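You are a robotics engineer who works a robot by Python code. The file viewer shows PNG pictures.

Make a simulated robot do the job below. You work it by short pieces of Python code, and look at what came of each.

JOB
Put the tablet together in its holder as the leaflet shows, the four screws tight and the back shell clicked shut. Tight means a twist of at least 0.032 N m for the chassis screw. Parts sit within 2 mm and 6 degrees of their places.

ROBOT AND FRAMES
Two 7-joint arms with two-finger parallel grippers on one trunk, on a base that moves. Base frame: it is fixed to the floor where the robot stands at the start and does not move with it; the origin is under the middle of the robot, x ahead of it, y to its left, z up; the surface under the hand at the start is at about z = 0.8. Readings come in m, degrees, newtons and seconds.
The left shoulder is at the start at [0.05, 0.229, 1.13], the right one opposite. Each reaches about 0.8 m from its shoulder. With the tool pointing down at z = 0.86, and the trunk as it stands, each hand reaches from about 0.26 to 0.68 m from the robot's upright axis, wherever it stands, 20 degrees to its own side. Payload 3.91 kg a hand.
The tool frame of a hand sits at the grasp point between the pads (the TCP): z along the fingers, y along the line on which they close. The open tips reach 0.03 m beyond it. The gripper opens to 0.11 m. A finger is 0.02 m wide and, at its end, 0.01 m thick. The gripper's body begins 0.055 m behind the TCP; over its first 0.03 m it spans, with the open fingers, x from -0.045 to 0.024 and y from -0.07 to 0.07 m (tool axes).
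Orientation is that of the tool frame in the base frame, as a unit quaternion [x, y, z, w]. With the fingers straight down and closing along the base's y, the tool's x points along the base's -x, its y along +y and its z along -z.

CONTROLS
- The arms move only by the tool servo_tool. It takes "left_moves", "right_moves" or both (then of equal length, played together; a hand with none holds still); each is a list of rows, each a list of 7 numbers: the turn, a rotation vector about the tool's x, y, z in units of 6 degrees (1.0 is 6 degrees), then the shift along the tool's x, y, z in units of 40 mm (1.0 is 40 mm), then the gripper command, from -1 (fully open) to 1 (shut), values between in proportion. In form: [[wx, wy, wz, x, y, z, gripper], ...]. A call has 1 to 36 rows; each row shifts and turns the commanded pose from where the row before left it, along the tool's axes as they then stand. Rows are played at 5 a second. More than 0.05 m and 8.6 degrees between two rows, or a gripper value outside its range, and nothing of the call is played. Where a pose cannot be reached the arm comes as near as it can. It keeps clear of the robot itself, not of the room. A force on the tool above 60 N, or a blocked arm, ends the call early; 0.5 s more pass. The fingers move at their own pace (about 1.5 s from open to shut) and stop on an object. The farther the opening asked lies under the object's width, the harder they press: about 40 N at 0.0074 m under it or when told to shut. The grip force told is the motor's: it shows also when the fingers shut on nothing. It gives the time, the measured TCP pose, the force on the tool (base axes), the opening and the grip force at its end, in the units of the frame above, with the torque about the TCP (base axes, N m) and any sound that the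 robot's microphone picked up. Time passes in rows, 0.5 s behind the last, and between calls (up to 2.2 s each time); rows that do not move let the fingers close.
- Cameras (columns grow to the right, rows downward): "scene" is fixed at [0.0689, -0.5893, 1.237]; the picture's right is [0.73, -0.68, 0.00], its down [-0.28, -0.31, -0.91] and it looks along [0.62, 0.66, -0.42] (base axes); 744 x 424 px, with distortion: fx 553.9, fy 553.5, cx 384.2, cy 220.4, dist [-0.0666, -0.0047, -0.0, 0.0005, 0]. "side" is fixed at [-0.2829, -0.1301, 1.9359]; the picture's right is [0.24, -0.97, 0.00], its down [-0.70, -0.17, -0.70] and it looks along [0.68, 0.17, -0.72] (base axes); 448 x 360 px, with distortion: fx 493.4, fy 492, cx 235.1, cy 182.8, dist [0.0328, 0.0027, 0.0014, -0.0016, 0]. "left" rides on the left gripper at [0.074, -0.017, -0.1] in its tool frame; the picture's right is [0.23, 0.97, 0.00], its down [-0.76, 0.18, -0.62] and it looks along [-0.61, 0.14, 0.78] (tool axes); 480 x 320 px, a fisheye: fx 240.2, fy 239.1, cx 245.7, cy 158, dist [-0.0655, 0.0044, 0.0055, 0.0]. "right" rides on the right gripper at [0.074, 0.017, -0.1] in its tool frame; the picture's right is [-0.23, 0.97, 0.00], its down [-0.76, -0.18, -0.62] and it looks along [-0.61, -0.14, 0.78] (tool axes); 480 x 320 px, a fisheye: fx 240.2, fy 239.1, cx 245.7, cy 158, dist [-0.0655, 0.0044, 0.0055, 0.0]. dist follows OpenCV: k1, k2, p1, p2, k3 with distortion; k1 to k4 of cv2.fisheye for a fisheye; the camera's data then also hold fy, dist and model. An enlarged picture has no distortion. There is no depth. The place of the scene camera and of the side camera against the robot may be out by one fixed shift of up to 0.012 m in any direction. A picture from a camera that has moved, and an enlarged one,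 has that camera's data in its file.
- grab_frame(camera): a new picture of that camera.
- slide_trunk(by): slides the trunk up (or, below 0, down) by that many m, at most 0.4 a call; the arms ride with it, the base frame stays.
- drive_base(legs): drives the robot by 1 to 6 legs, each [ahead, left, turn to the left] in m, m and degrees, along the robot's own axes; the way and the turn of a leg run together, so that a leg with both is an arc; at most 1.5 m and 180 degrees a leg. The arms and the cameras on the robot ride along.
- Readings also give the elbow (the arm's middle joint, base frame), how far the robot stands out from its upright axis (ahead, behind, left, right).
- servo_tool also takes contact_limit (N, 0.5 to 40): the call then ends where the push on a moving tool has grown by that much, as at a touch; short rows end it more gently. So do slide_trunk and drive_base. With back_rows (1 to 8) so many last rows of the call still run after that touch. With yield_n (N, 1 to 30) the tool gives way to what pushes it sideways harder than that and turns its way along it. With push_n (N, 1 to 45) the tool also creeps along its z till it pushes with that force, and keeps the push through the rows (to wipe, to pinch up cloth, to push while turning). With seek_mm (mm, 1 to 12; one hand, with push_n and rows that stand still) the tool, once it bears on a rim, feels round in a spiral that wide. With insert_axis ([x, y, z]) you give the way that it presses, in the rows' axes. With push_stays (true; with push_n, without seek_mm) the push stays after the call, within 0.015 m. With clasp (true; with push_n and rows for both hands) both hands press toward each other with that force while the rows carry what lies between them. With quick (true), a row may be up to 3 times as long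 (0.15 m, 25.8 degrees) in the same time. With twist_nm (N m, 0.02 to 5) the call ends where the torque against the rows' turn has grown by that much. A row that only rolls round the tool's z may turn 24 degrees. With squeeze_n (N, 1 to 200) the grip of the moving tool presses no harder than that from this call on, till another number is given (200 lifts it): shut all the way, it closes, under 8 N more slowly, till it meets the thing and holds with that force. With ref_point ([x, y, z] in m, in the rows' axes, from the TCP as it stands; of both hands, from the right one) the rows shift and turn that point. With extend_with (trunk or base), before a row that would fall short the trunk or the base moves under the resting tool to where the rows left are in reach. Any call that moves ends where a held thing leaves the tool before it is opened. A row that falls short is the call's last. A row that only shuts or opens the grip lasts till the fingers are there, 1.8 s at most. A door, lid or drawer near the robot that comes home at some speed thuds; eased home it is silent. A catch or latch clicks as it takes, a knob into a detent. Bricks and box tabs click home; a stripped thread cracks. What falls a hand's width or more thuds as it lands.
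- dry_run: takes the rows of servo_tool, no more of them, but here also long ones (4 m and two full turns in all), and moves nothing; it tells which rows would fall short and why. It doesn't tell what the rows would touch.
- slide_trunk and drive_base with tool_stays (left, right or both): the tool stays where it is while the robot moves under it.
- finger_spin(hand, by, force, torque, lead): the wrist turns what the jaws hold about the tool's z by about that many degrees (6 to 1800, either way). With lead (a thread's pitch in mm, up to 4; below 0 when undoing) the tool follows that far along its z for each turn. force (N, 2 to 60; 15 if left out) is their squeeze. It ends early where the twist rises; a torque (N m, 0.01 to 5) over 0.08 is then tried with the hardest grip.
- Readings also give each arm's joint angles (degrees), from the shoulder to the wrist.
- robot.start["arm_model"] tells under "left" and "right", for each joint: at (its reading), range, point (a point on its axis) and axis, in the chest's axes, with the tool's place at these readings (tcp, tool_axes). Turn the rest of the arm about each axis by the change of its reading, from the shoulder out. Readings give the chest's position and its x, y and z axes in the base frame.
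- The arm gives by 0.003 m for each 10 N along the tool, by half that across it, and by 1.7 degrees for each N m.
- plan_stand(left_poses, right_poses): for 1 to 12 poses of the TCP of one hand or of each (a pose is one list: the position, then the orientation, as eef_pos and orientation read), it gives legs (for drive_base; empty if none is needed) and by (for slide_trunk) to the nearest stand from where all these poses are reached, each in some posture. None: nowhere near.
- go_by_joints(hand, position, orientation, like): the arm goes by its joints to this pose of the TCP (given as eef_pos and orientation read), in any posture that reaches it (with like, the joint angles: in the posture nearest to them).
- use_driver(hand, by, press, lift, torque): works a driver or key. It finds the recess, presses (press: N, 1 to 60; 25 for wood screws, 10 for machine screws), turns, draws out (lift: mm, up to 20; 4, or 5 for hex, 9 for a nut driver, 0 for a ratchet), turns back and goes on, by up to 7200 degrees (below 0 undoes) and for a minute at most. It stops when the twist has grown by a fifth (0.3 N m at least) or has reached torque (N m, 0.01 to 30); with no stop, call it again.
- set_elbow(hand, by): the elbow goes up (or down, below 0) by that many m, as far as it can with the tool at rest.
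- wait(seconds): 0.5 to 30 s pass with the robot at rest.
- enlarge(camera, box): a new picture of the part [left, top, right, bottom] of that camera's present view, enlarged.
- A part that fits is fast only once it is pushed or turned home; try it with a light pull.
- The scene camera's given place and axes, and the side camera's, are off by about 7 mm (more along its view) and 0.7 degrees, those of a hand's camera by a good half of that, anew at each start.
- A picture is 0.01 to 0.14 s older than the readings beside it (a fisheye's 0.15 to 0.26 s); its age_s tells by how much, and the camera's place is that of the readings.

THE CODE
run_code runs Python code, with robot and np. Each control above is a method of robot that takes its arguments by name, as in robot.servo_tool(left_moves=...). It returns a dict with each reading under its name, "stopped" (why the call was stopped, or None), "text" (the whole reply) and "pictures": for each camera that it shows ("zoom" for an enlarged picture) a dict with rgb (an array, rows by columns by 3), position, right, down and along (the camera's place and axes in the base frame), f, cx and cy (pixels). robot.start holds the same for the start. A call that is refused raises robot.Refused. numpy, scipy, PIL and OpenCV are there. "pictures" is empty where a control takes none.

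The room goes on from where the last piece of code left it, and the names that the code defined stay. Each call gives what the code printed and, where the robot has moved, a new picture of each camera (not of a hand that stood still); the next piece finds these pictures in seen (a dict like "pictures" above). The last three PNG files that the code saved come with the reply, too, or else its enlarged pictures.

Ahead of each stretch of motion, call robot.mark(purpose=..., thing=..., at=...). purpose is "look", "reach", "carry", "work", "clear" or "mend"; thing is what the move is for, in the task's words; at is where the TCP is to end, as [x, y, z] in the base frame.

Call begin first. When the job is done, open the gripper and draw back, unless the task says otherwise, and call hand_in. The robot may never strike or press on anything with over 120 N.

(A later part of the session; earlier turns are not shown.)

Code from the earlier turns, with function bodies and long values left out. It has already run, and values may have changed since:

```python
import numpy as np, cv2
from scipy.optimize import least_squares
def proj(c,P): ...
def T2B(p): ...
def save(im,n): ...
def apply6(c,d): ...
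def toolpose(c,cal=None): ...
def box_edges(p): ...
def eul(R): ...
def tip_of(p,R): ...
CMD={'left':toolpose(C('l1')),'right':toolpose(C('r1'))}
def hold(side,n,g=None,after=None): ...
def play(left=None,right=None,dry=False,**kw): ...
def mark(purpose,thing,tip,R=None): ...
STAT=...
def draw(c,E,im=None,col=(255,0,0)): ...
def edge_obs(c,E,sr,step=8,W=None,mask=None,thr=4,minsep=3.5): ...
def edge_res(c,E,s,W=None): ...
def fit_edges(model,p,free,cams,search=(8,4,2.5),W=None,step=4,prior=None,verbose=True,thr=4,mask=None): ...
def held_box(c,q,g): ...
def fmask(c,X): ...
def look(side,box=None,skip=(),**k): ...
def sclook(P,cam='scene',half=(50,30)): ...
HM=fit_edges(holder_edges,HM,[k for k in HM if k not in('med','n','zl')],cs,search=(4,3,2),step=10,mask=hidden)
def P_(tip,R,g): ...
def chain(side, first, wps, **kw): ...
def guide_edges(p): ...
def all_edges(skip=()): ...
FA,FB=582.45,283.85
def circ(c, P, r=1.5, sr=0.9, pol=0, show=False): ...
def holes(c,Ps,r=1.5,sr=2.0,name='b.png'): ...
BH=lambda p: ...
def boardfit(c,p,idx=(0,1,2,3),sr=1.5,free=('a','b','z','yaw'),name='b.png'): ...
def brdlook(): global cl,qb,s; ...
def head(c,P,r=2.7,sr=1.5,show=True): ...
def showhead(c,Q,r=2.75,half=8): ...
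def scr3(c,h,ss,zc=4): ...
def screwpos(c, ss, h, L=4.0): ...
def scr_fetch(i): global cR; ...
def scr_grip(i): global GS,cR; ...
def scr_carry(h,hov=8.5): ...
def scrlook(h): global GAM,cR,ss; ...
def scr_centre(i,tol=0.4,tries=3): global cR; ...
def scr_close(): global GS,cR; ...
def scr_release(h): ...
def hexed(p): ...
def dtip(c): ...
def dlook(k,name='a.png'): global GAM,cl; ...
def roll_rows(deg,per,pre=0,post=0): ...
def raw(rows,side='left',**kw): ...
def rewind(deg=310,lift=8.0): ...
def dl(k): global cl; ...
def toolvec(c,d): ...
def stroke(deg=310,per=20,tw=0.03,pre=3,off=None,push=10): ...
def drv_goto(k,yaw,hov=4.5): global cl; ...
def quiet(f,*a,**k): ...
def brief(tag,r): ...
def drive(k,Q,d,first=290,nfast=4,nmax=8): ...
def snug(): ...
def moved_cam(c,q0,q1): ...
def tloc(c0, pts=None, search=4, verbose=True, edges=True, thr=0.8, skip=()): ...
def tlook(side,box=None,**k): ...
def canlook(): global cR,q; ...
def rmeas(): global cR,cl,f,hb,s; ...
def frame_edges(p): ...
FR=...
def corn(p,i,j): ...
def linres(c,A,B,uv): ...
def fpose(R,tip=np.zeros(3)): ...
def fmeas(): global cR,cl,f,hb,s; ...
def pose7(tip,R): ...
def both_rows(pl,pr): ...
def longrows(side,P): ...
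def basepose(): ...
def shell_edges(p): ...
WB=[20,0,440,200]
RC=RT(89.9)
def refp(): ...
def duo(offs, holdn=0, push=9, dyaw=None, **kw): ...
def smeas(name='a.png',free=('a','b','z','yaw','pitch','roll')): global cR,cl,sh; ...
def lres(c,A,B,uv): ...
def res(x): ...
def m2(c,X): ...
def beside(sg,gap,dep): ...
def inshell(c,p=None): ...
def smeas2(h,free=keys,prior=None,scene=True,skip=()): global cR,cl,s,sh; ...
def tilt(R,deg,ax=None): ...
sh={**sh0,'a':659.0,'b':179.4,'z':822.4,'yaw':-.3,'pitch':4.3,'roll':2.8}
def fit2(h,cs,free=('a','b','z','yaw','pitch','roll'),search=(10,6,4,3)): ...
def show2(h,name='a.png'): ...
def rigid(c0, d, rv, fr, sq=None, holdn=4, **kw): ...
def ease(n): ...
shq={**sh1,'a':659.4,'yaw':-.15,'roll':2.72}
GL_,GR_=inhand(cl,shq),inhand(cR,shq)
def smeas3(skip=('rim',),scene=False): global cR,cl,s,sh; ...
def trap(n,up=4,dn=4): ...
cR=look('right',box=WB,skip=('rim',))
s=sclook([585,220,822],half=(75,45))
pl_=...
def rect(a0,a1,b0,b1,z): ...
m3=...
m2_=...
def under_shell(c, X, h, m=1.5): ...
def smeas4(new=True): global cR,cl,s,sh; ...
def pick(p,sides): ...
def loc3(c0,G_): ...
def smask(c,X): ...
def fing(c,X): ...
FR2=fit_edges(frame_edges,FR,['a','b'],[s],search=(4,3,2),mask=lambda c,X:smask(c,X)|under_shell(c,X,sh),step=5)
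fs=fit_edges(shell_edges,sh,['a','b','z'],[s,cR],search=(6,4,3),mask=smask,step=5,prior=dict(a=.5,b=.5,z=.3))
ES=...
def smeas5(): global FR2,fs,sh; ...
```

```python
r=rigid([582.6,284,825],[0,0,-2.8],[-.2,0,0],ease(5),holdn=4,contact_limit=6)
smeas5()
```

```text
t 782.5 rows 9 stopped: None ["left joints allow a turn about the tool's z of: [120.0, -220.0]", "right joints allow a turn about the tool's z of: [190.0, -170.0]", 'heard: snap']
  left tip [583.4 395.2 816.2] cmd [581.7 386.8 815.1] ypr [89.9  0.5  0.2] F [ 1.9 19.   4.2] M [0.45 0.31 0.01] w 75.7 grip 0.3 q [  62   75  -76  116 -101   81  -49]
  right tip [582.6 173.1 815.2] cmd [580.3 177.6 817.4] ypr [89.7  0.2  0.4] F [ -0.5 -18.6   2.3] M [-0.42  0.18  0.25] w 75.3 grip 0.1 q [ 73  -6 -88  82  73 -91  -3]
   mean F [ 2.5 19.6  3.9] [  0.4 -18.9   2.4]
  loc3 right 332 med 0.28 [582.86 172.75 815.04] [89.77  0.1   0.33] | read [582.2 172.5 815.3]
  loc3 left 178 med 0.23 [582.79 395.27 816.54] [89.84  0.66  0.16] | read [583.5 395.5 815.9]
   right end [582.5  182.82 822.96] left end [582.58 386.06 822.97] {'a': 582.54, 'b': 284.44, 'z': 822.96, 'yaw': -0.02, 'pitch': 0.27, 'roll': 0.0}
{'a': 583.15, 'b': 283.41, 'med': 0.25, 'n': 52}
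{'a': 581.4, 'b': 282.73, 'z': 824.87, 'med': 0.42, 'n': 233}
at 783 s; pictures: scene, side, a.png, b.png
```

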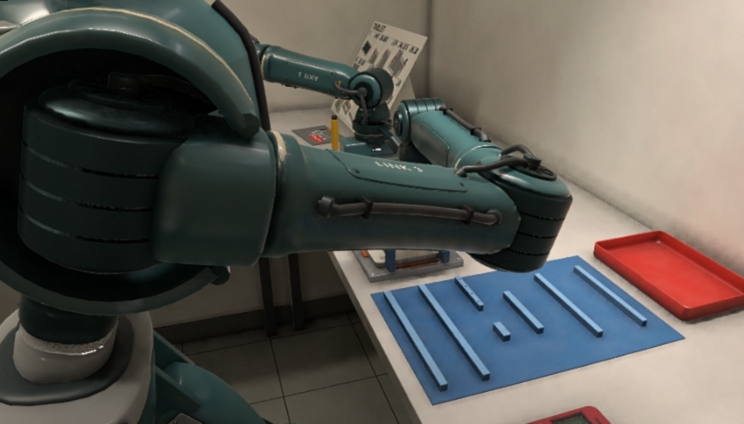

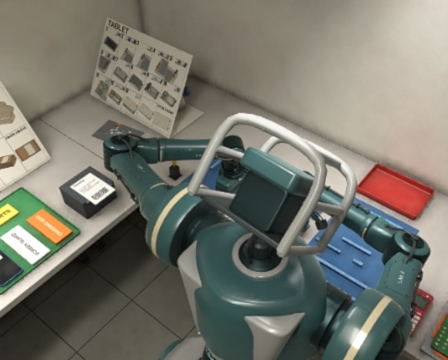

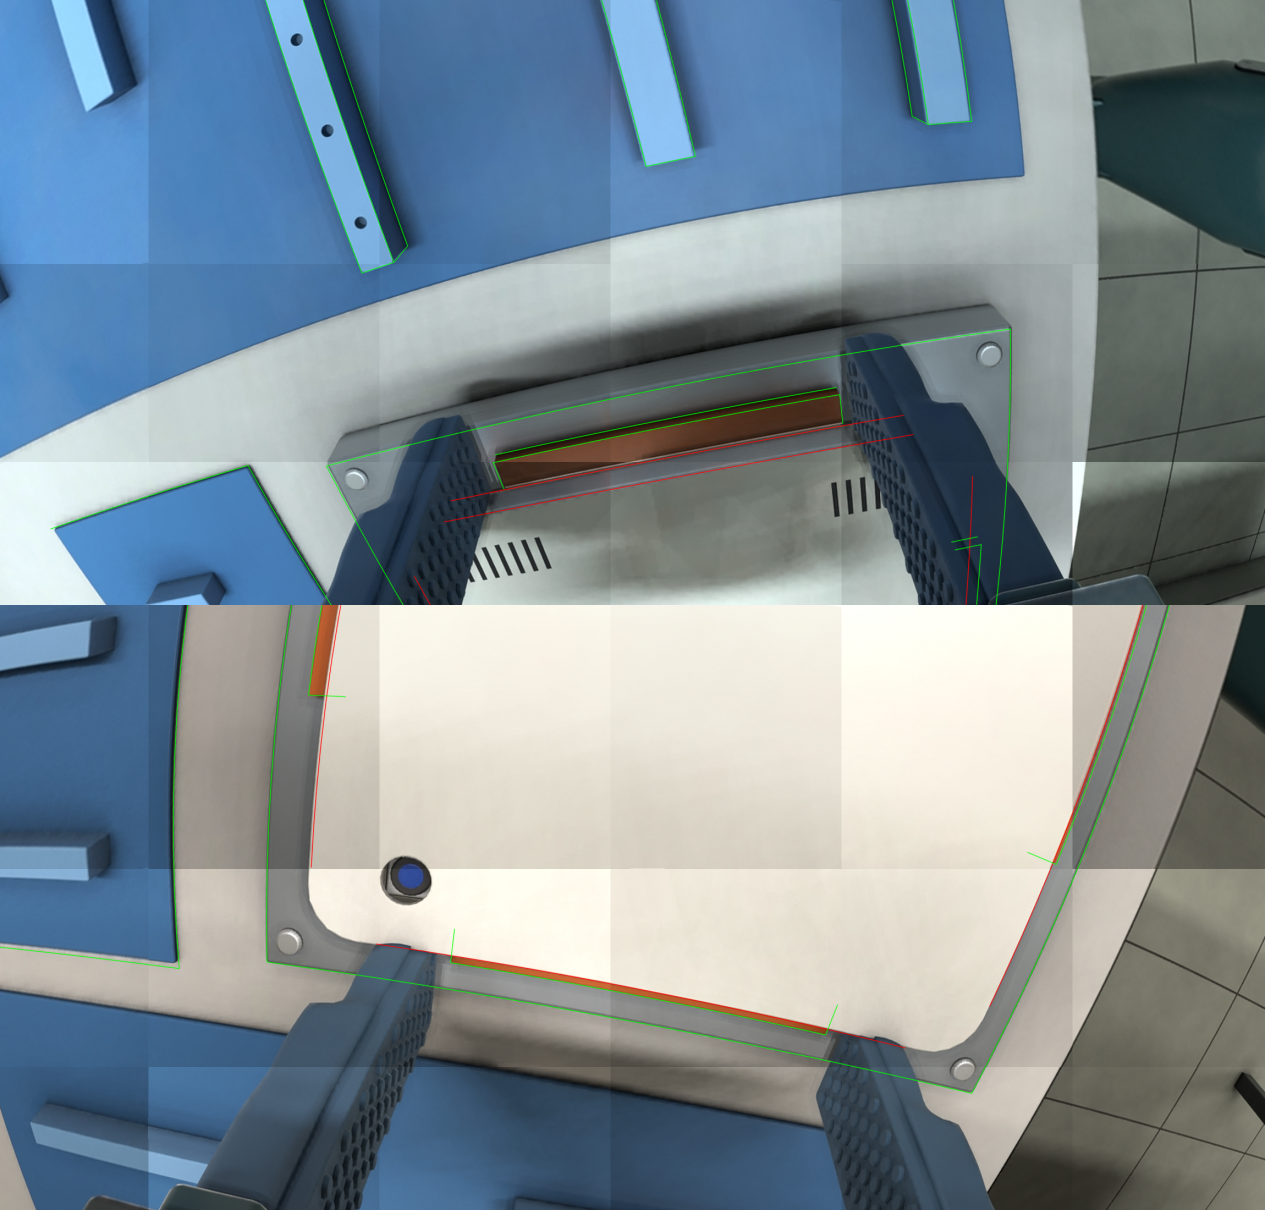

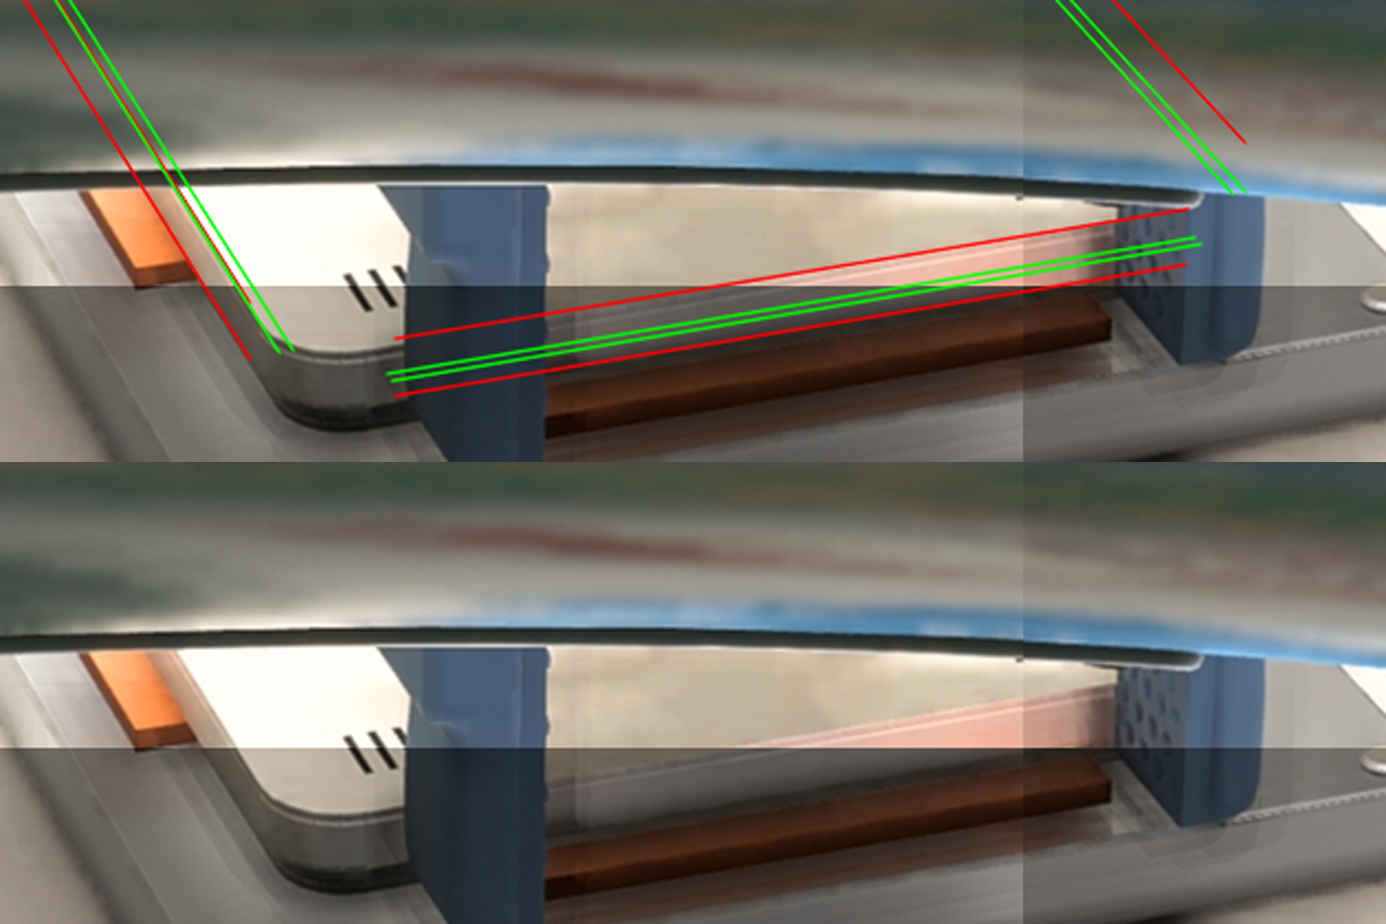

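```python
s_before=s; shA=dict(sh)
mark('work','back shell',cR['tip'],RC)
r=rigid([582.6,284,823],[0,0,-3.2],[0,-.15,0],ease(4),holdn=3)
smeas5()
```

```text
t 784.0 rows 7 stopped: None ["left joints allow a turn about the tool's z of: [120.0, -220.0]", "right joints allow a turn about the tool's z of: [190.0, -170.0]"]
  left tip [583.5 395.1 815.7] cmd [581.7 386.8 811.9] ypr [89.7  0.4  0.2] F [ 0.4 22.   9.2] M [ 0.47  0.31 -0.07] w 75.8 grip 0.4 q [  62   75  -76  116 -101   82  -49]
  right tip [582.7 172.  814. ] cmd [580.3 177.6 814.2] ypr [89.6  0.   0.2] F [  1.5 -19.7   5.9] M [-0.4   0.38  0.15] w 75.3 grip 0.5 q [ 73  -6 -88  82  73 -91  -3]
   mean F [-0.3 22.5  9.2] [  1.4 -19.9   6.7]
  loc3 right 327 med 0.25 [582.83 172.59 814.56] [89.75  0.02 -0.01] | read [582.4 172.1 814.5]
  loc3 left 189 med 0.72 [582.66 394.99 816.49] [89.91  0.37  0.09] | read [583.3 395.8 815.8]
   right end [582.42 182.65 822.5 ] left end [582.46 385.75 822.87] {'a': 582.44, 'b': 284.2, 'z': 822.68, 'yaw': -0.01, 'pitch': 0.06, 'roll': 0.1}
{'a': 583.15, 'b': 283.23, 'med': 0.37, 'n': 52}
{'a': 582.73, 'b': 284.15, 'z': 822.38, 'med': 0.32, 'n': 241}
at 784 s; pictures: scene, side, a.png, b.png
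```

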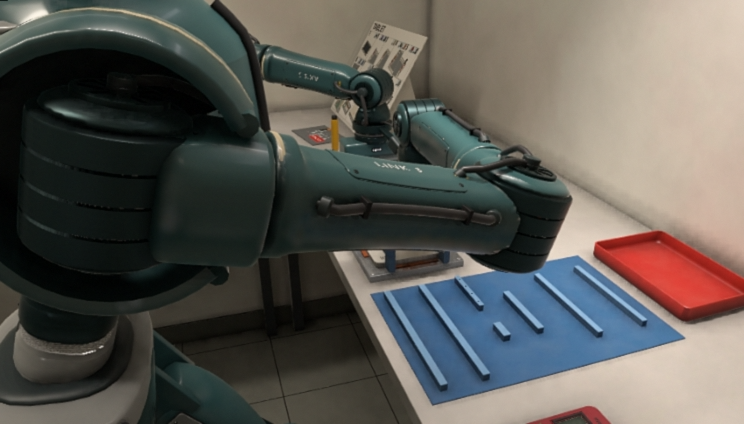

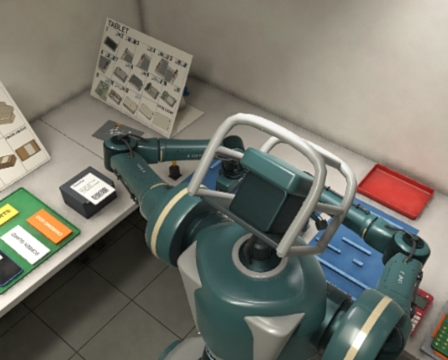

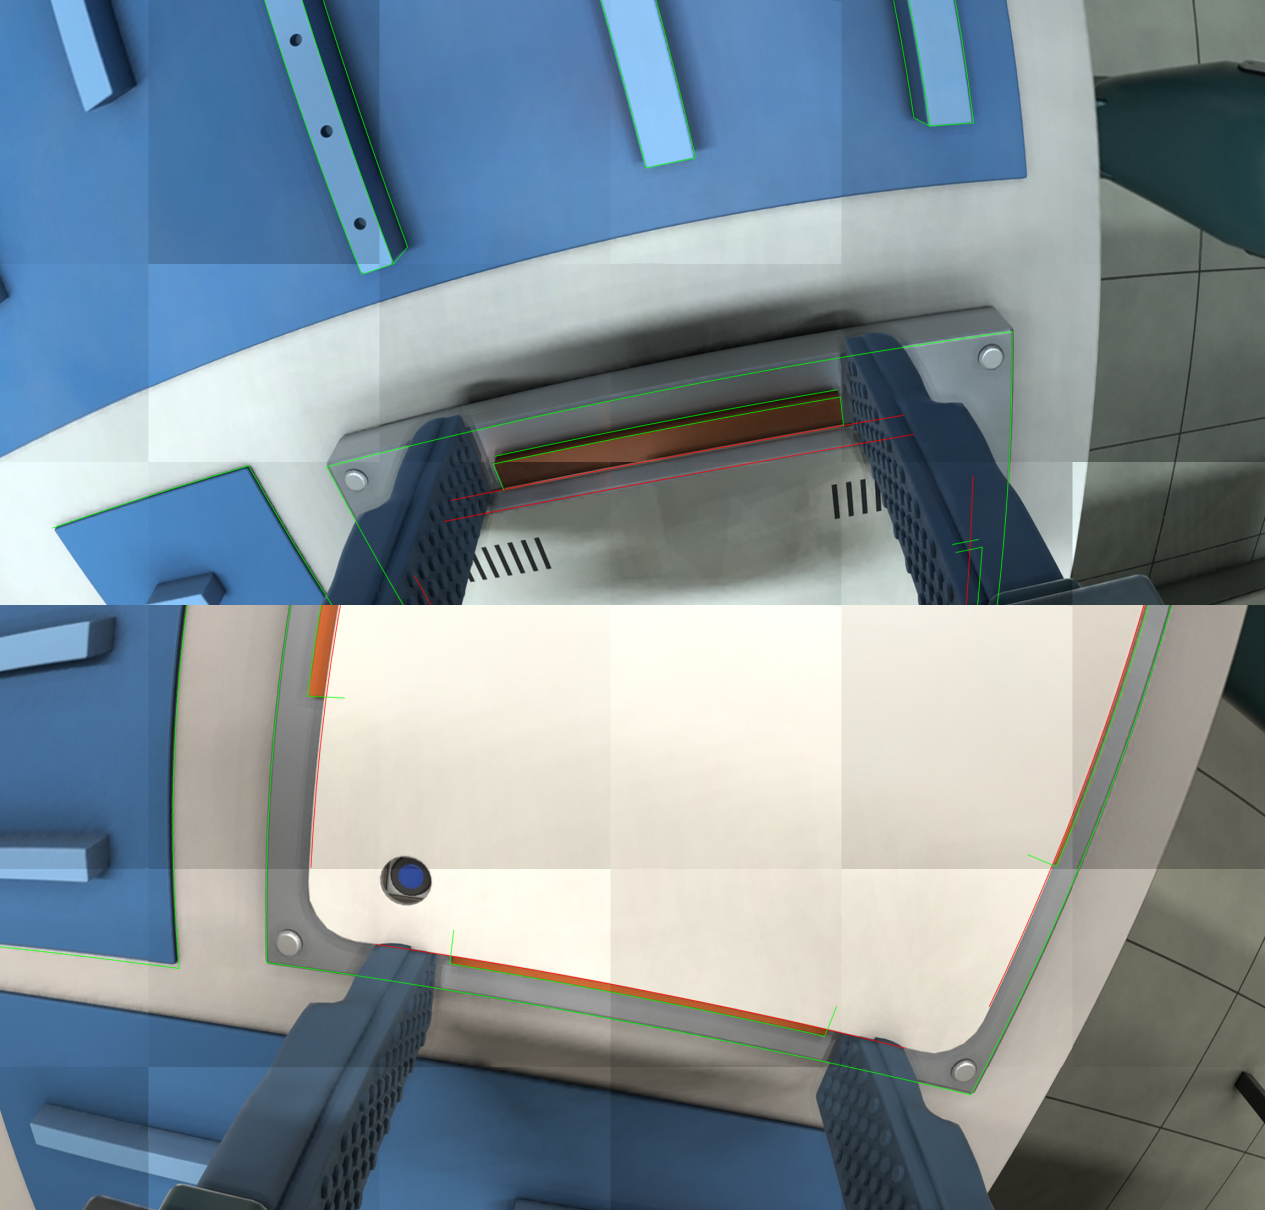

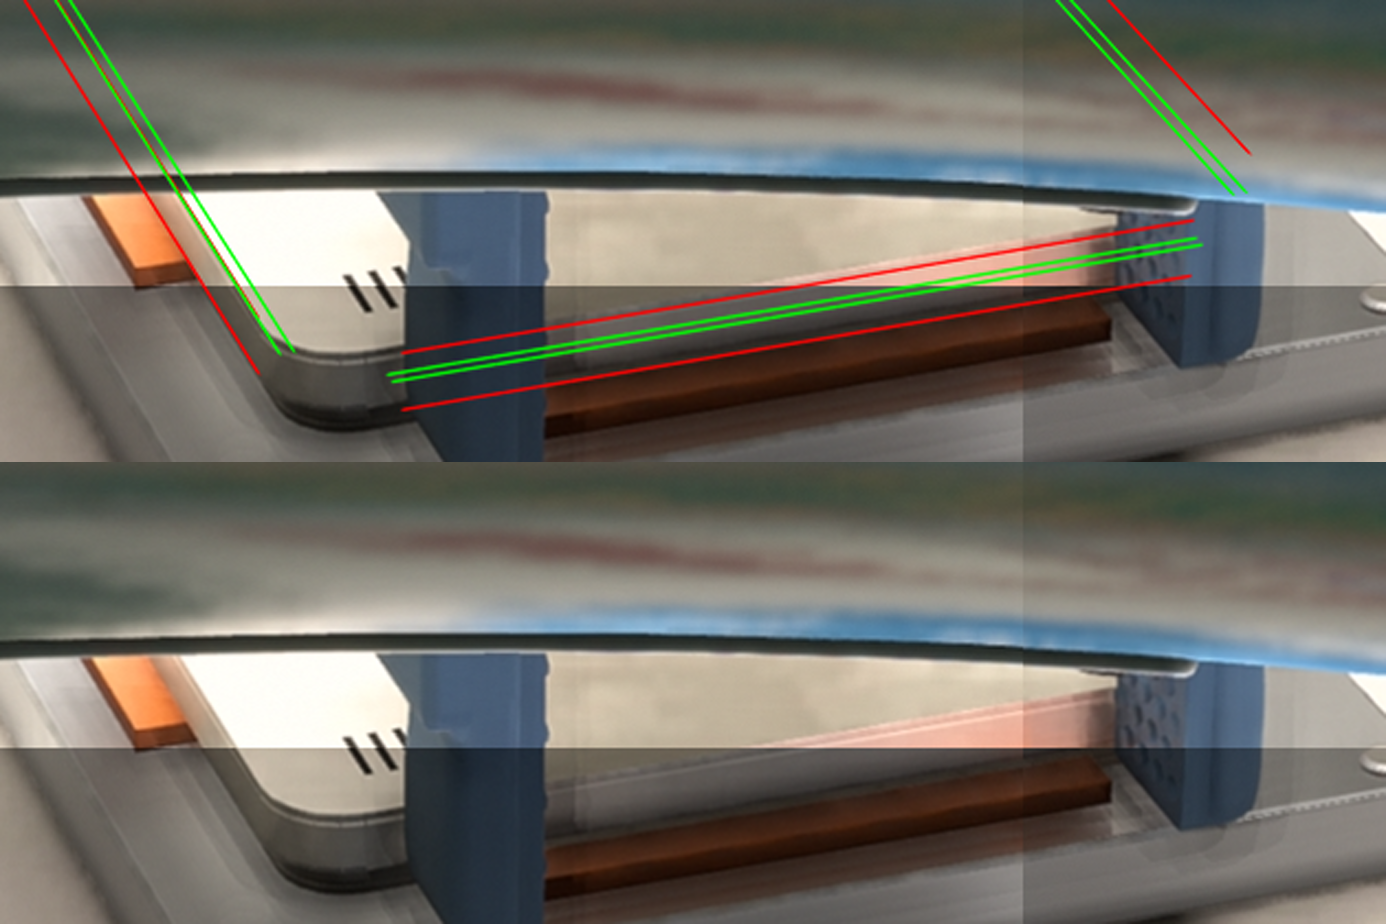

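```python
s_press=s
r=rigid([582.6,284,823],[0,0,7.0],[.3,.15,0],ease(7),holdn=5)
smeas5()
u,v=proj(s,T2B([560,186,818])).astype(int); save(np.vstack([(255*(cv2.resize(i_['rgb'][v-60:v+60,u-190:u+150],None,fx=4,fy=4,interpolation=cv2.INTER_CUBIC)/255.)**.6).astype(np.uint8) for i_ in(s_press,s)]),'b.png')
```

```text
t 786.5 rows 12 stopped: None ["left joints allow a turn about the tool's z of: [120.0, -220.0]", "right joints allow a turn about the tool's z of: [190.0, -170.0]"]
  left tip [583.7 395.2 818.8] cmd [581.7 386.9 819.5] ypr [89.8  0.6 -0.3] F [ 0.5 18.6 -1.8] M [ 0.51 -0.12 -0.04] w 75.9 grip 0.1 q [  62   76  -76  117 -102   81  -48]
  right tip [583.1 171.7 816.1] cmd [580.3 177.7 820.7] ypr [89.6  0.2 -0.4] F [  0.7 -18.8  -1.7] M [-0.43  0.03  0.14] w 75.3 grip 0.7 q [ 73  -6 -88  82  73 -91  -2]
   mean F [ 1.2 18.9 -1.6] [  1.7 -19.4  -2.4]
  loc3 right 327 med 0.26 [582.83 172.13 816.02] [89.7   0.29 -0.48] | read [582.4 171.5 815.7]
  loc3 left 106 med 0.62 [582.63 395.12 819.08] [89.96  0.5  -0.51] | read [583.6 395.5 818.4]
   right end [582.37 182.22 823.91] left end [582.37 385.89 825.48] {'a': 582.37, 'b': 284.05, 'z': 824.69, 'yaw': 0.0, 'pitch': -0.47, 'roll': 0.44}
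{'a': 583.15, 'b': 283.2, 'med': 0.3, 'n': 44}
{'a': 582.03, 'b': 283.38, 'z': 825.77, 'med': 0.81, 'n': 236}
at 787 s; pictures: scene, side, a.png, b.png
```

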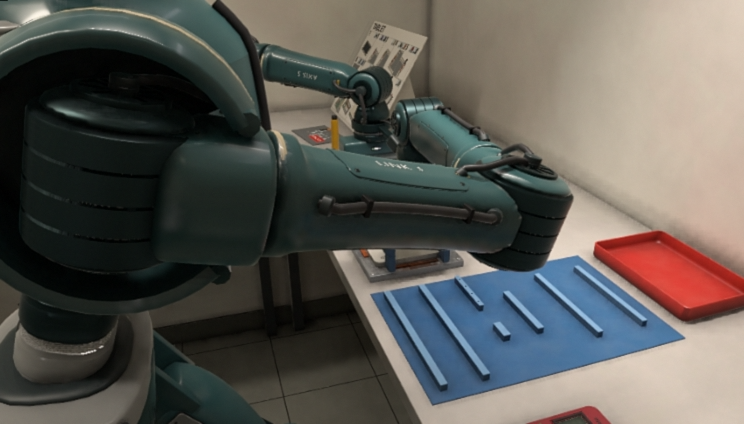

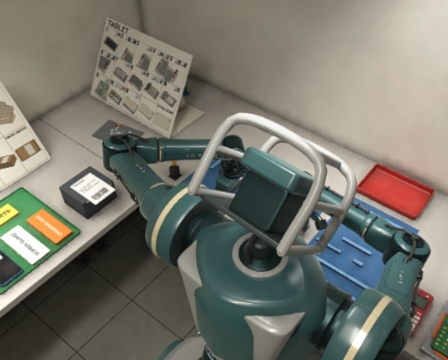

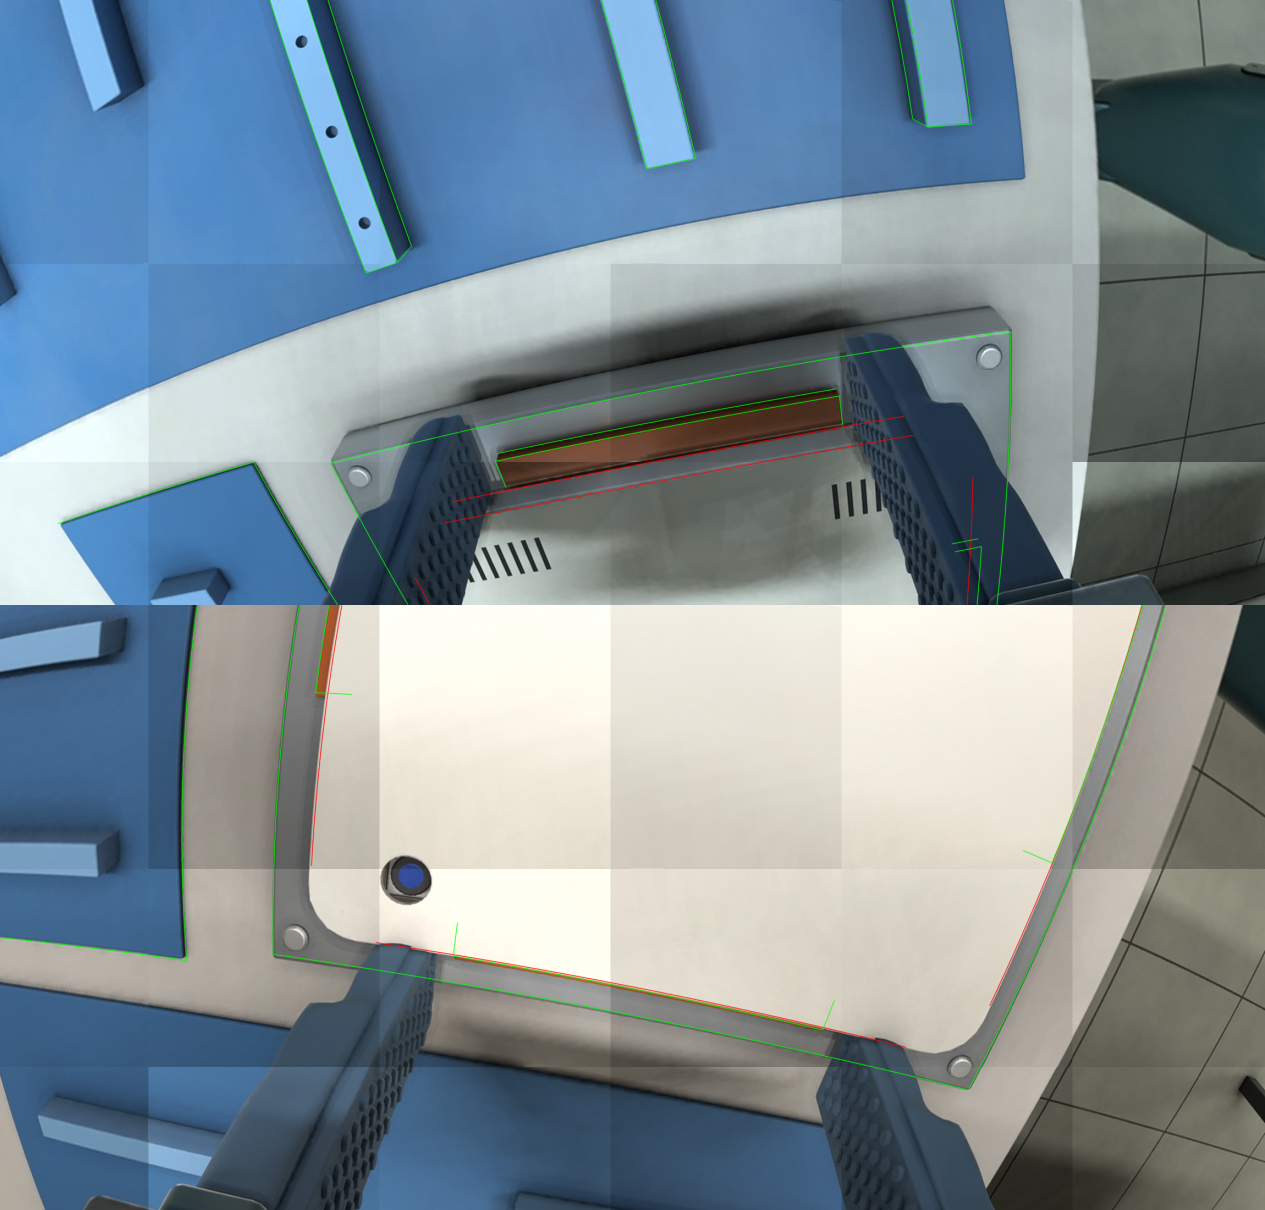

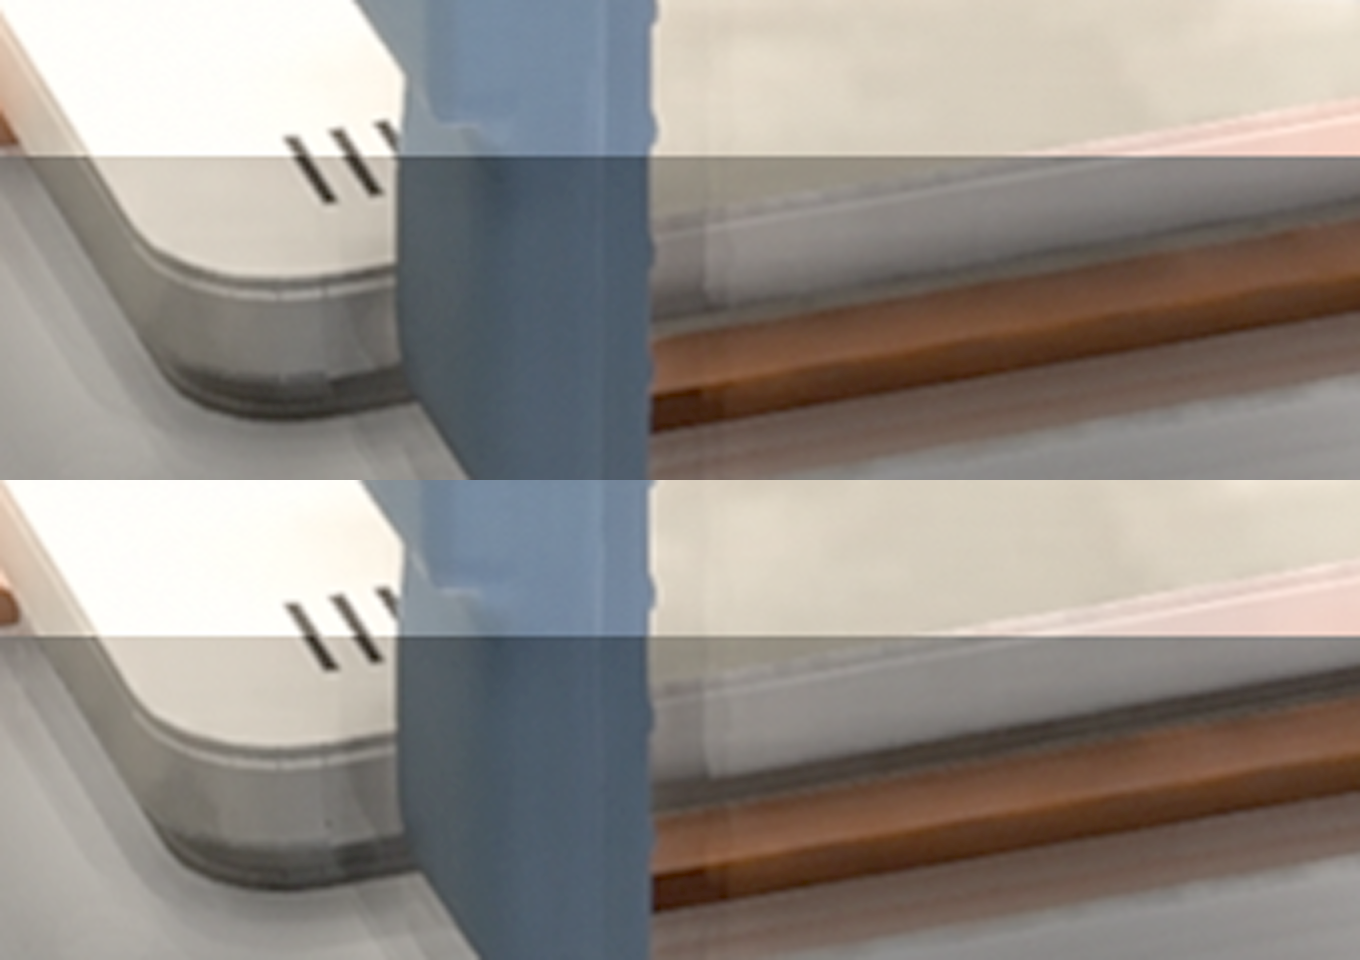

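```python
r=rigid([582.6,284,824],[0,0,-3.7],[-.23,0,0],ease(6),holdn=4)
smeas5()
save(np.vstack([(255*(cv2.resize(i_['rgb'][v-60:v+60,u-190:u+150],None,fx=4,fy=4,interpolation=cv2.INTER_CUBIC)/255.)**.6).astype(np.uint8) for i_ in(s_press,s)]),'b.png')
```

```text
t 788.6 rows 10 stopped: None ["left joints allow a turn about the tool's z of: [120.0, -220.0]", "right joints allow a turn about the tool's z of: [190.0, -170.0]"]
  left tip [583.  394.7 816.3] cmd [581.7 386.9 815.4] ypr [89.7  0.5  0.1] F [-0.5 20.3  3.8] M [ 0.46  0.13 -0.03] w 75.9 grip 0.5 q [  62   75  -76  116 -101   81  -49]
  right tip [583.4 173.  814. ] cmd [580.3 177.7 817.4] ypr [89.6  0.1  0.1] F [  0.7 -18.8   2.3] M [-0.43  0.29  0.17] w 75.3 grip 0.9 q [ 73  -6 -88  82  73 -91  -3]
   mean F [-0.6 20.2  4.4] [  1.1 -19.    2.1]
  loc3 right 328 med 0.27 [582.9  172.48 814.5 ] [89.73  0.08  0.01] | read [582.9 173.2 814.1]
  loc3 left 190 med 0.90 [582.52 394.79 816.49] [89.94  0.46 -0.14] | read [583.3 395.7 816.2]
   right end [582.5  182.54 822.42] left end [582.3  385.56 822.88] {'a': 582.4, 'b': 284.05, 'z': 822.65, 'yaw': 0.06, 'pitch': -0.04, 'roll': 0.13}
{'a': 583.15, 'b': 283.01, 'med': 0.29, 'n': 54}
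{'a': 581.53, 'b': 282.53, 'z': 824.8, 'med': 0.53, 'n': 237}
at 789 s; pictures: scene, side, a.png, b.png
```

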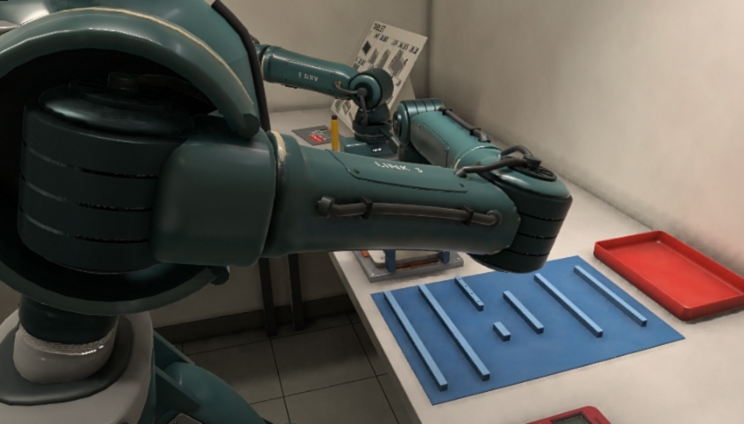

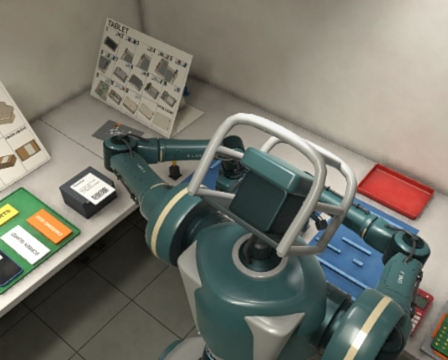

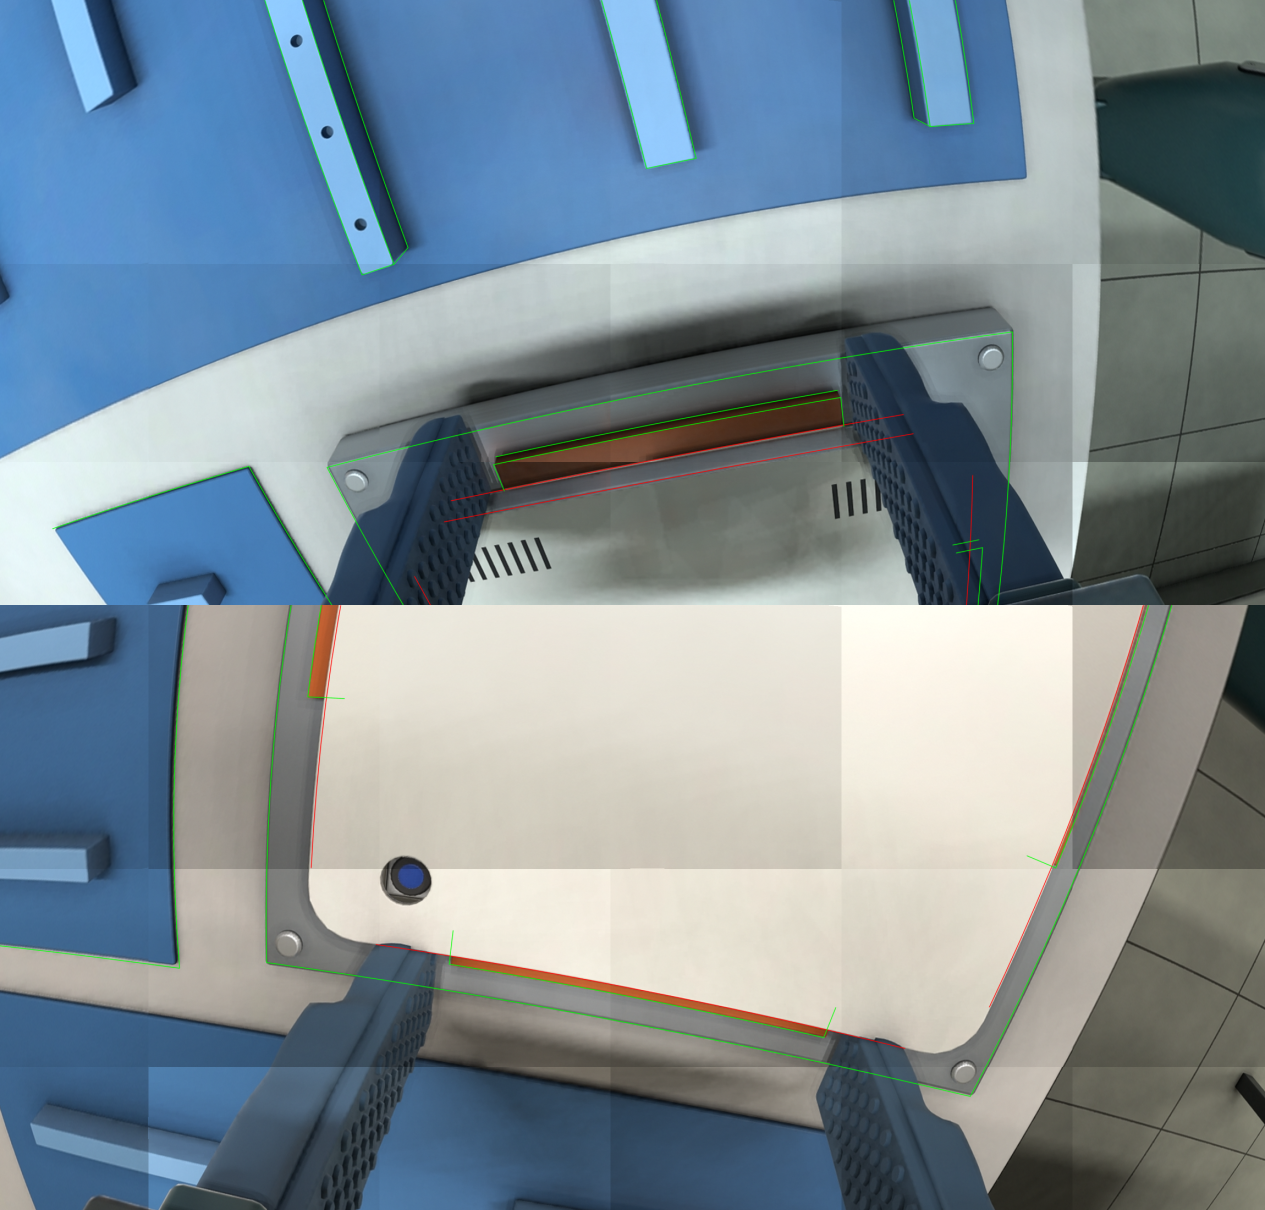

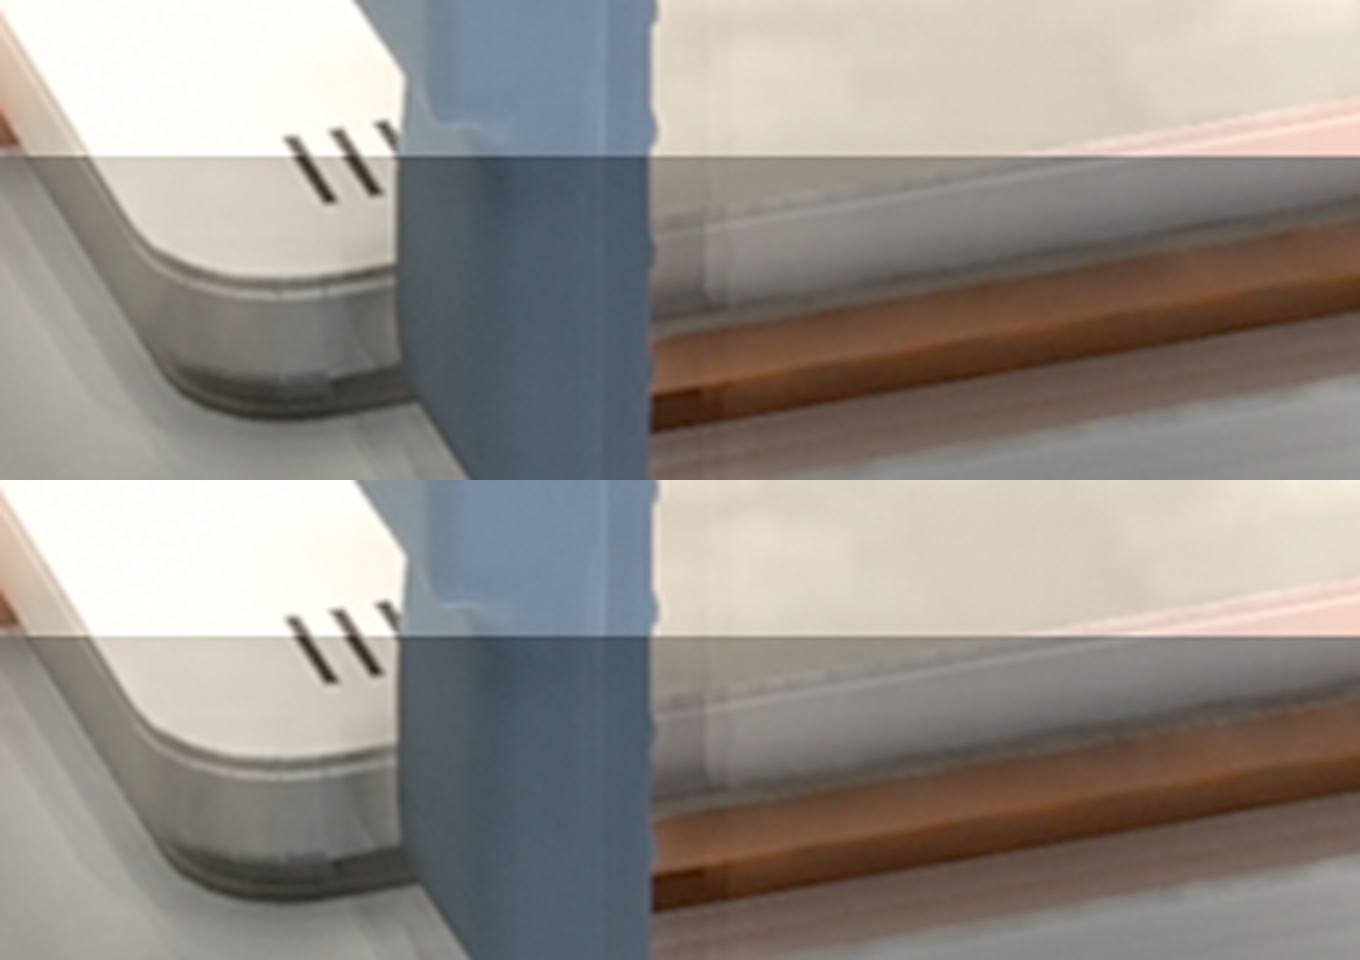

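```python
tl,tr=tip_of(*CMD['left']),tip_of(*CMD['right']); Rl,Rr=CMD['left'][1],CMD['right'][1]
mark('clear','back shell',[590,135,935],RC)
fr=(.2,.45,.7,1.,1.3)
pl=[P_(tl+[.5*min(f_,1),8.3*f_+max(0,f_-1)*3,1.5*min(f_,1)],Rl,76) for f_ in fr]; pr=[P_(tr+[1.2*min(f_,1),-5.6*f_-max(0,f_-1)*6,.3*min(f_,1)],Rr,76) for f_ in fr]
pl+=[P_(tl+[.5,15,4],Rl,76)]; pr+=[P_(tr+[1.2,-12.5,3],Rr,76)]
pl=chain('left',pl,[(tl+[1,19,30],RC,82),([590,430,935],RC,110)],v=22,rad=12); pr=chain('right',pr,[(tr+[1,-17,30],RC,82),([590,135,935],RC,110)],v=22,rad=12,n=len(pl)-6)
pl+=hold('left',3,after=pl); pr+=hold('right',3,after=pr)
play(left=pl,right=pr,dry=True)
r=play(left=pl,right=pr)
cR=look('right',box=[20,0,440,210],skip=('rim',)); cl=look('left',box=WB,skip=('rim',)); s=sclook([FA,FB,820],half=(75,48))
shF={**shq,'a':582.6,'b':284.05,'z':822.8,'yaw':0,'pitch':0,'roll':0}
show2(shF); u,v=proj(s,T2B([FA,FB,818])).astype(int); save(cv2.resize(s['rgb'][v-250:v+260,u-420:u+420],None,fx=1.5,fy=1.5,interpolation=cv2.INTER_CUBIC),'b.png')
```

```text
17 rows: every row is in reach
t 792.1 rows 17 stopped: None ["left joints allow a turn about the tool's z of: [110.0, -220.0]", "right joints allow a turn about the tool's z of: [170.0, -170.0]"]
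  left tip [590.2 428.6 936.3] cmd [590. 430. 935.] ypr [89.7 -0.1  0.1] F [ 0.8 -0.2  0. ] M [-0.01  0.    0.  ] w 108.7 grip 0.0 q [ 76  79 -69 114 -89  98 -55]
  right tip [591.5 137.7 935.2] cmd [590. 135. 935.] ypr [90.1  0.2 -0.3] F [ 0.3 -0.3  0.4] M [ 0.01 -0.    0.04] w 108.7 grip 0.0 q [  86    0  -80   90   86 -101   -2]
  loc: pts 9 med 0.96 edges 273 med 0.20 tip [591.   137.91 935.65] ypr [90.03  0.22 -0.25] | read [591.2 137.6 935.6] [90.06  0.17 -0.24] | cmd [590. 135. 935.]
  loc: pts 1 med 2.16 edges 42 med 0.22 tip [589.26 427.68 935.96] ypr [89.63  0.03  0.12] | read [590.4 429.4 936.2] [89.68 -0.03  0.12] | cmd [590. 430. 935.]
at 792 s; pictures: scene, right, left, side, a.png, b.png
```

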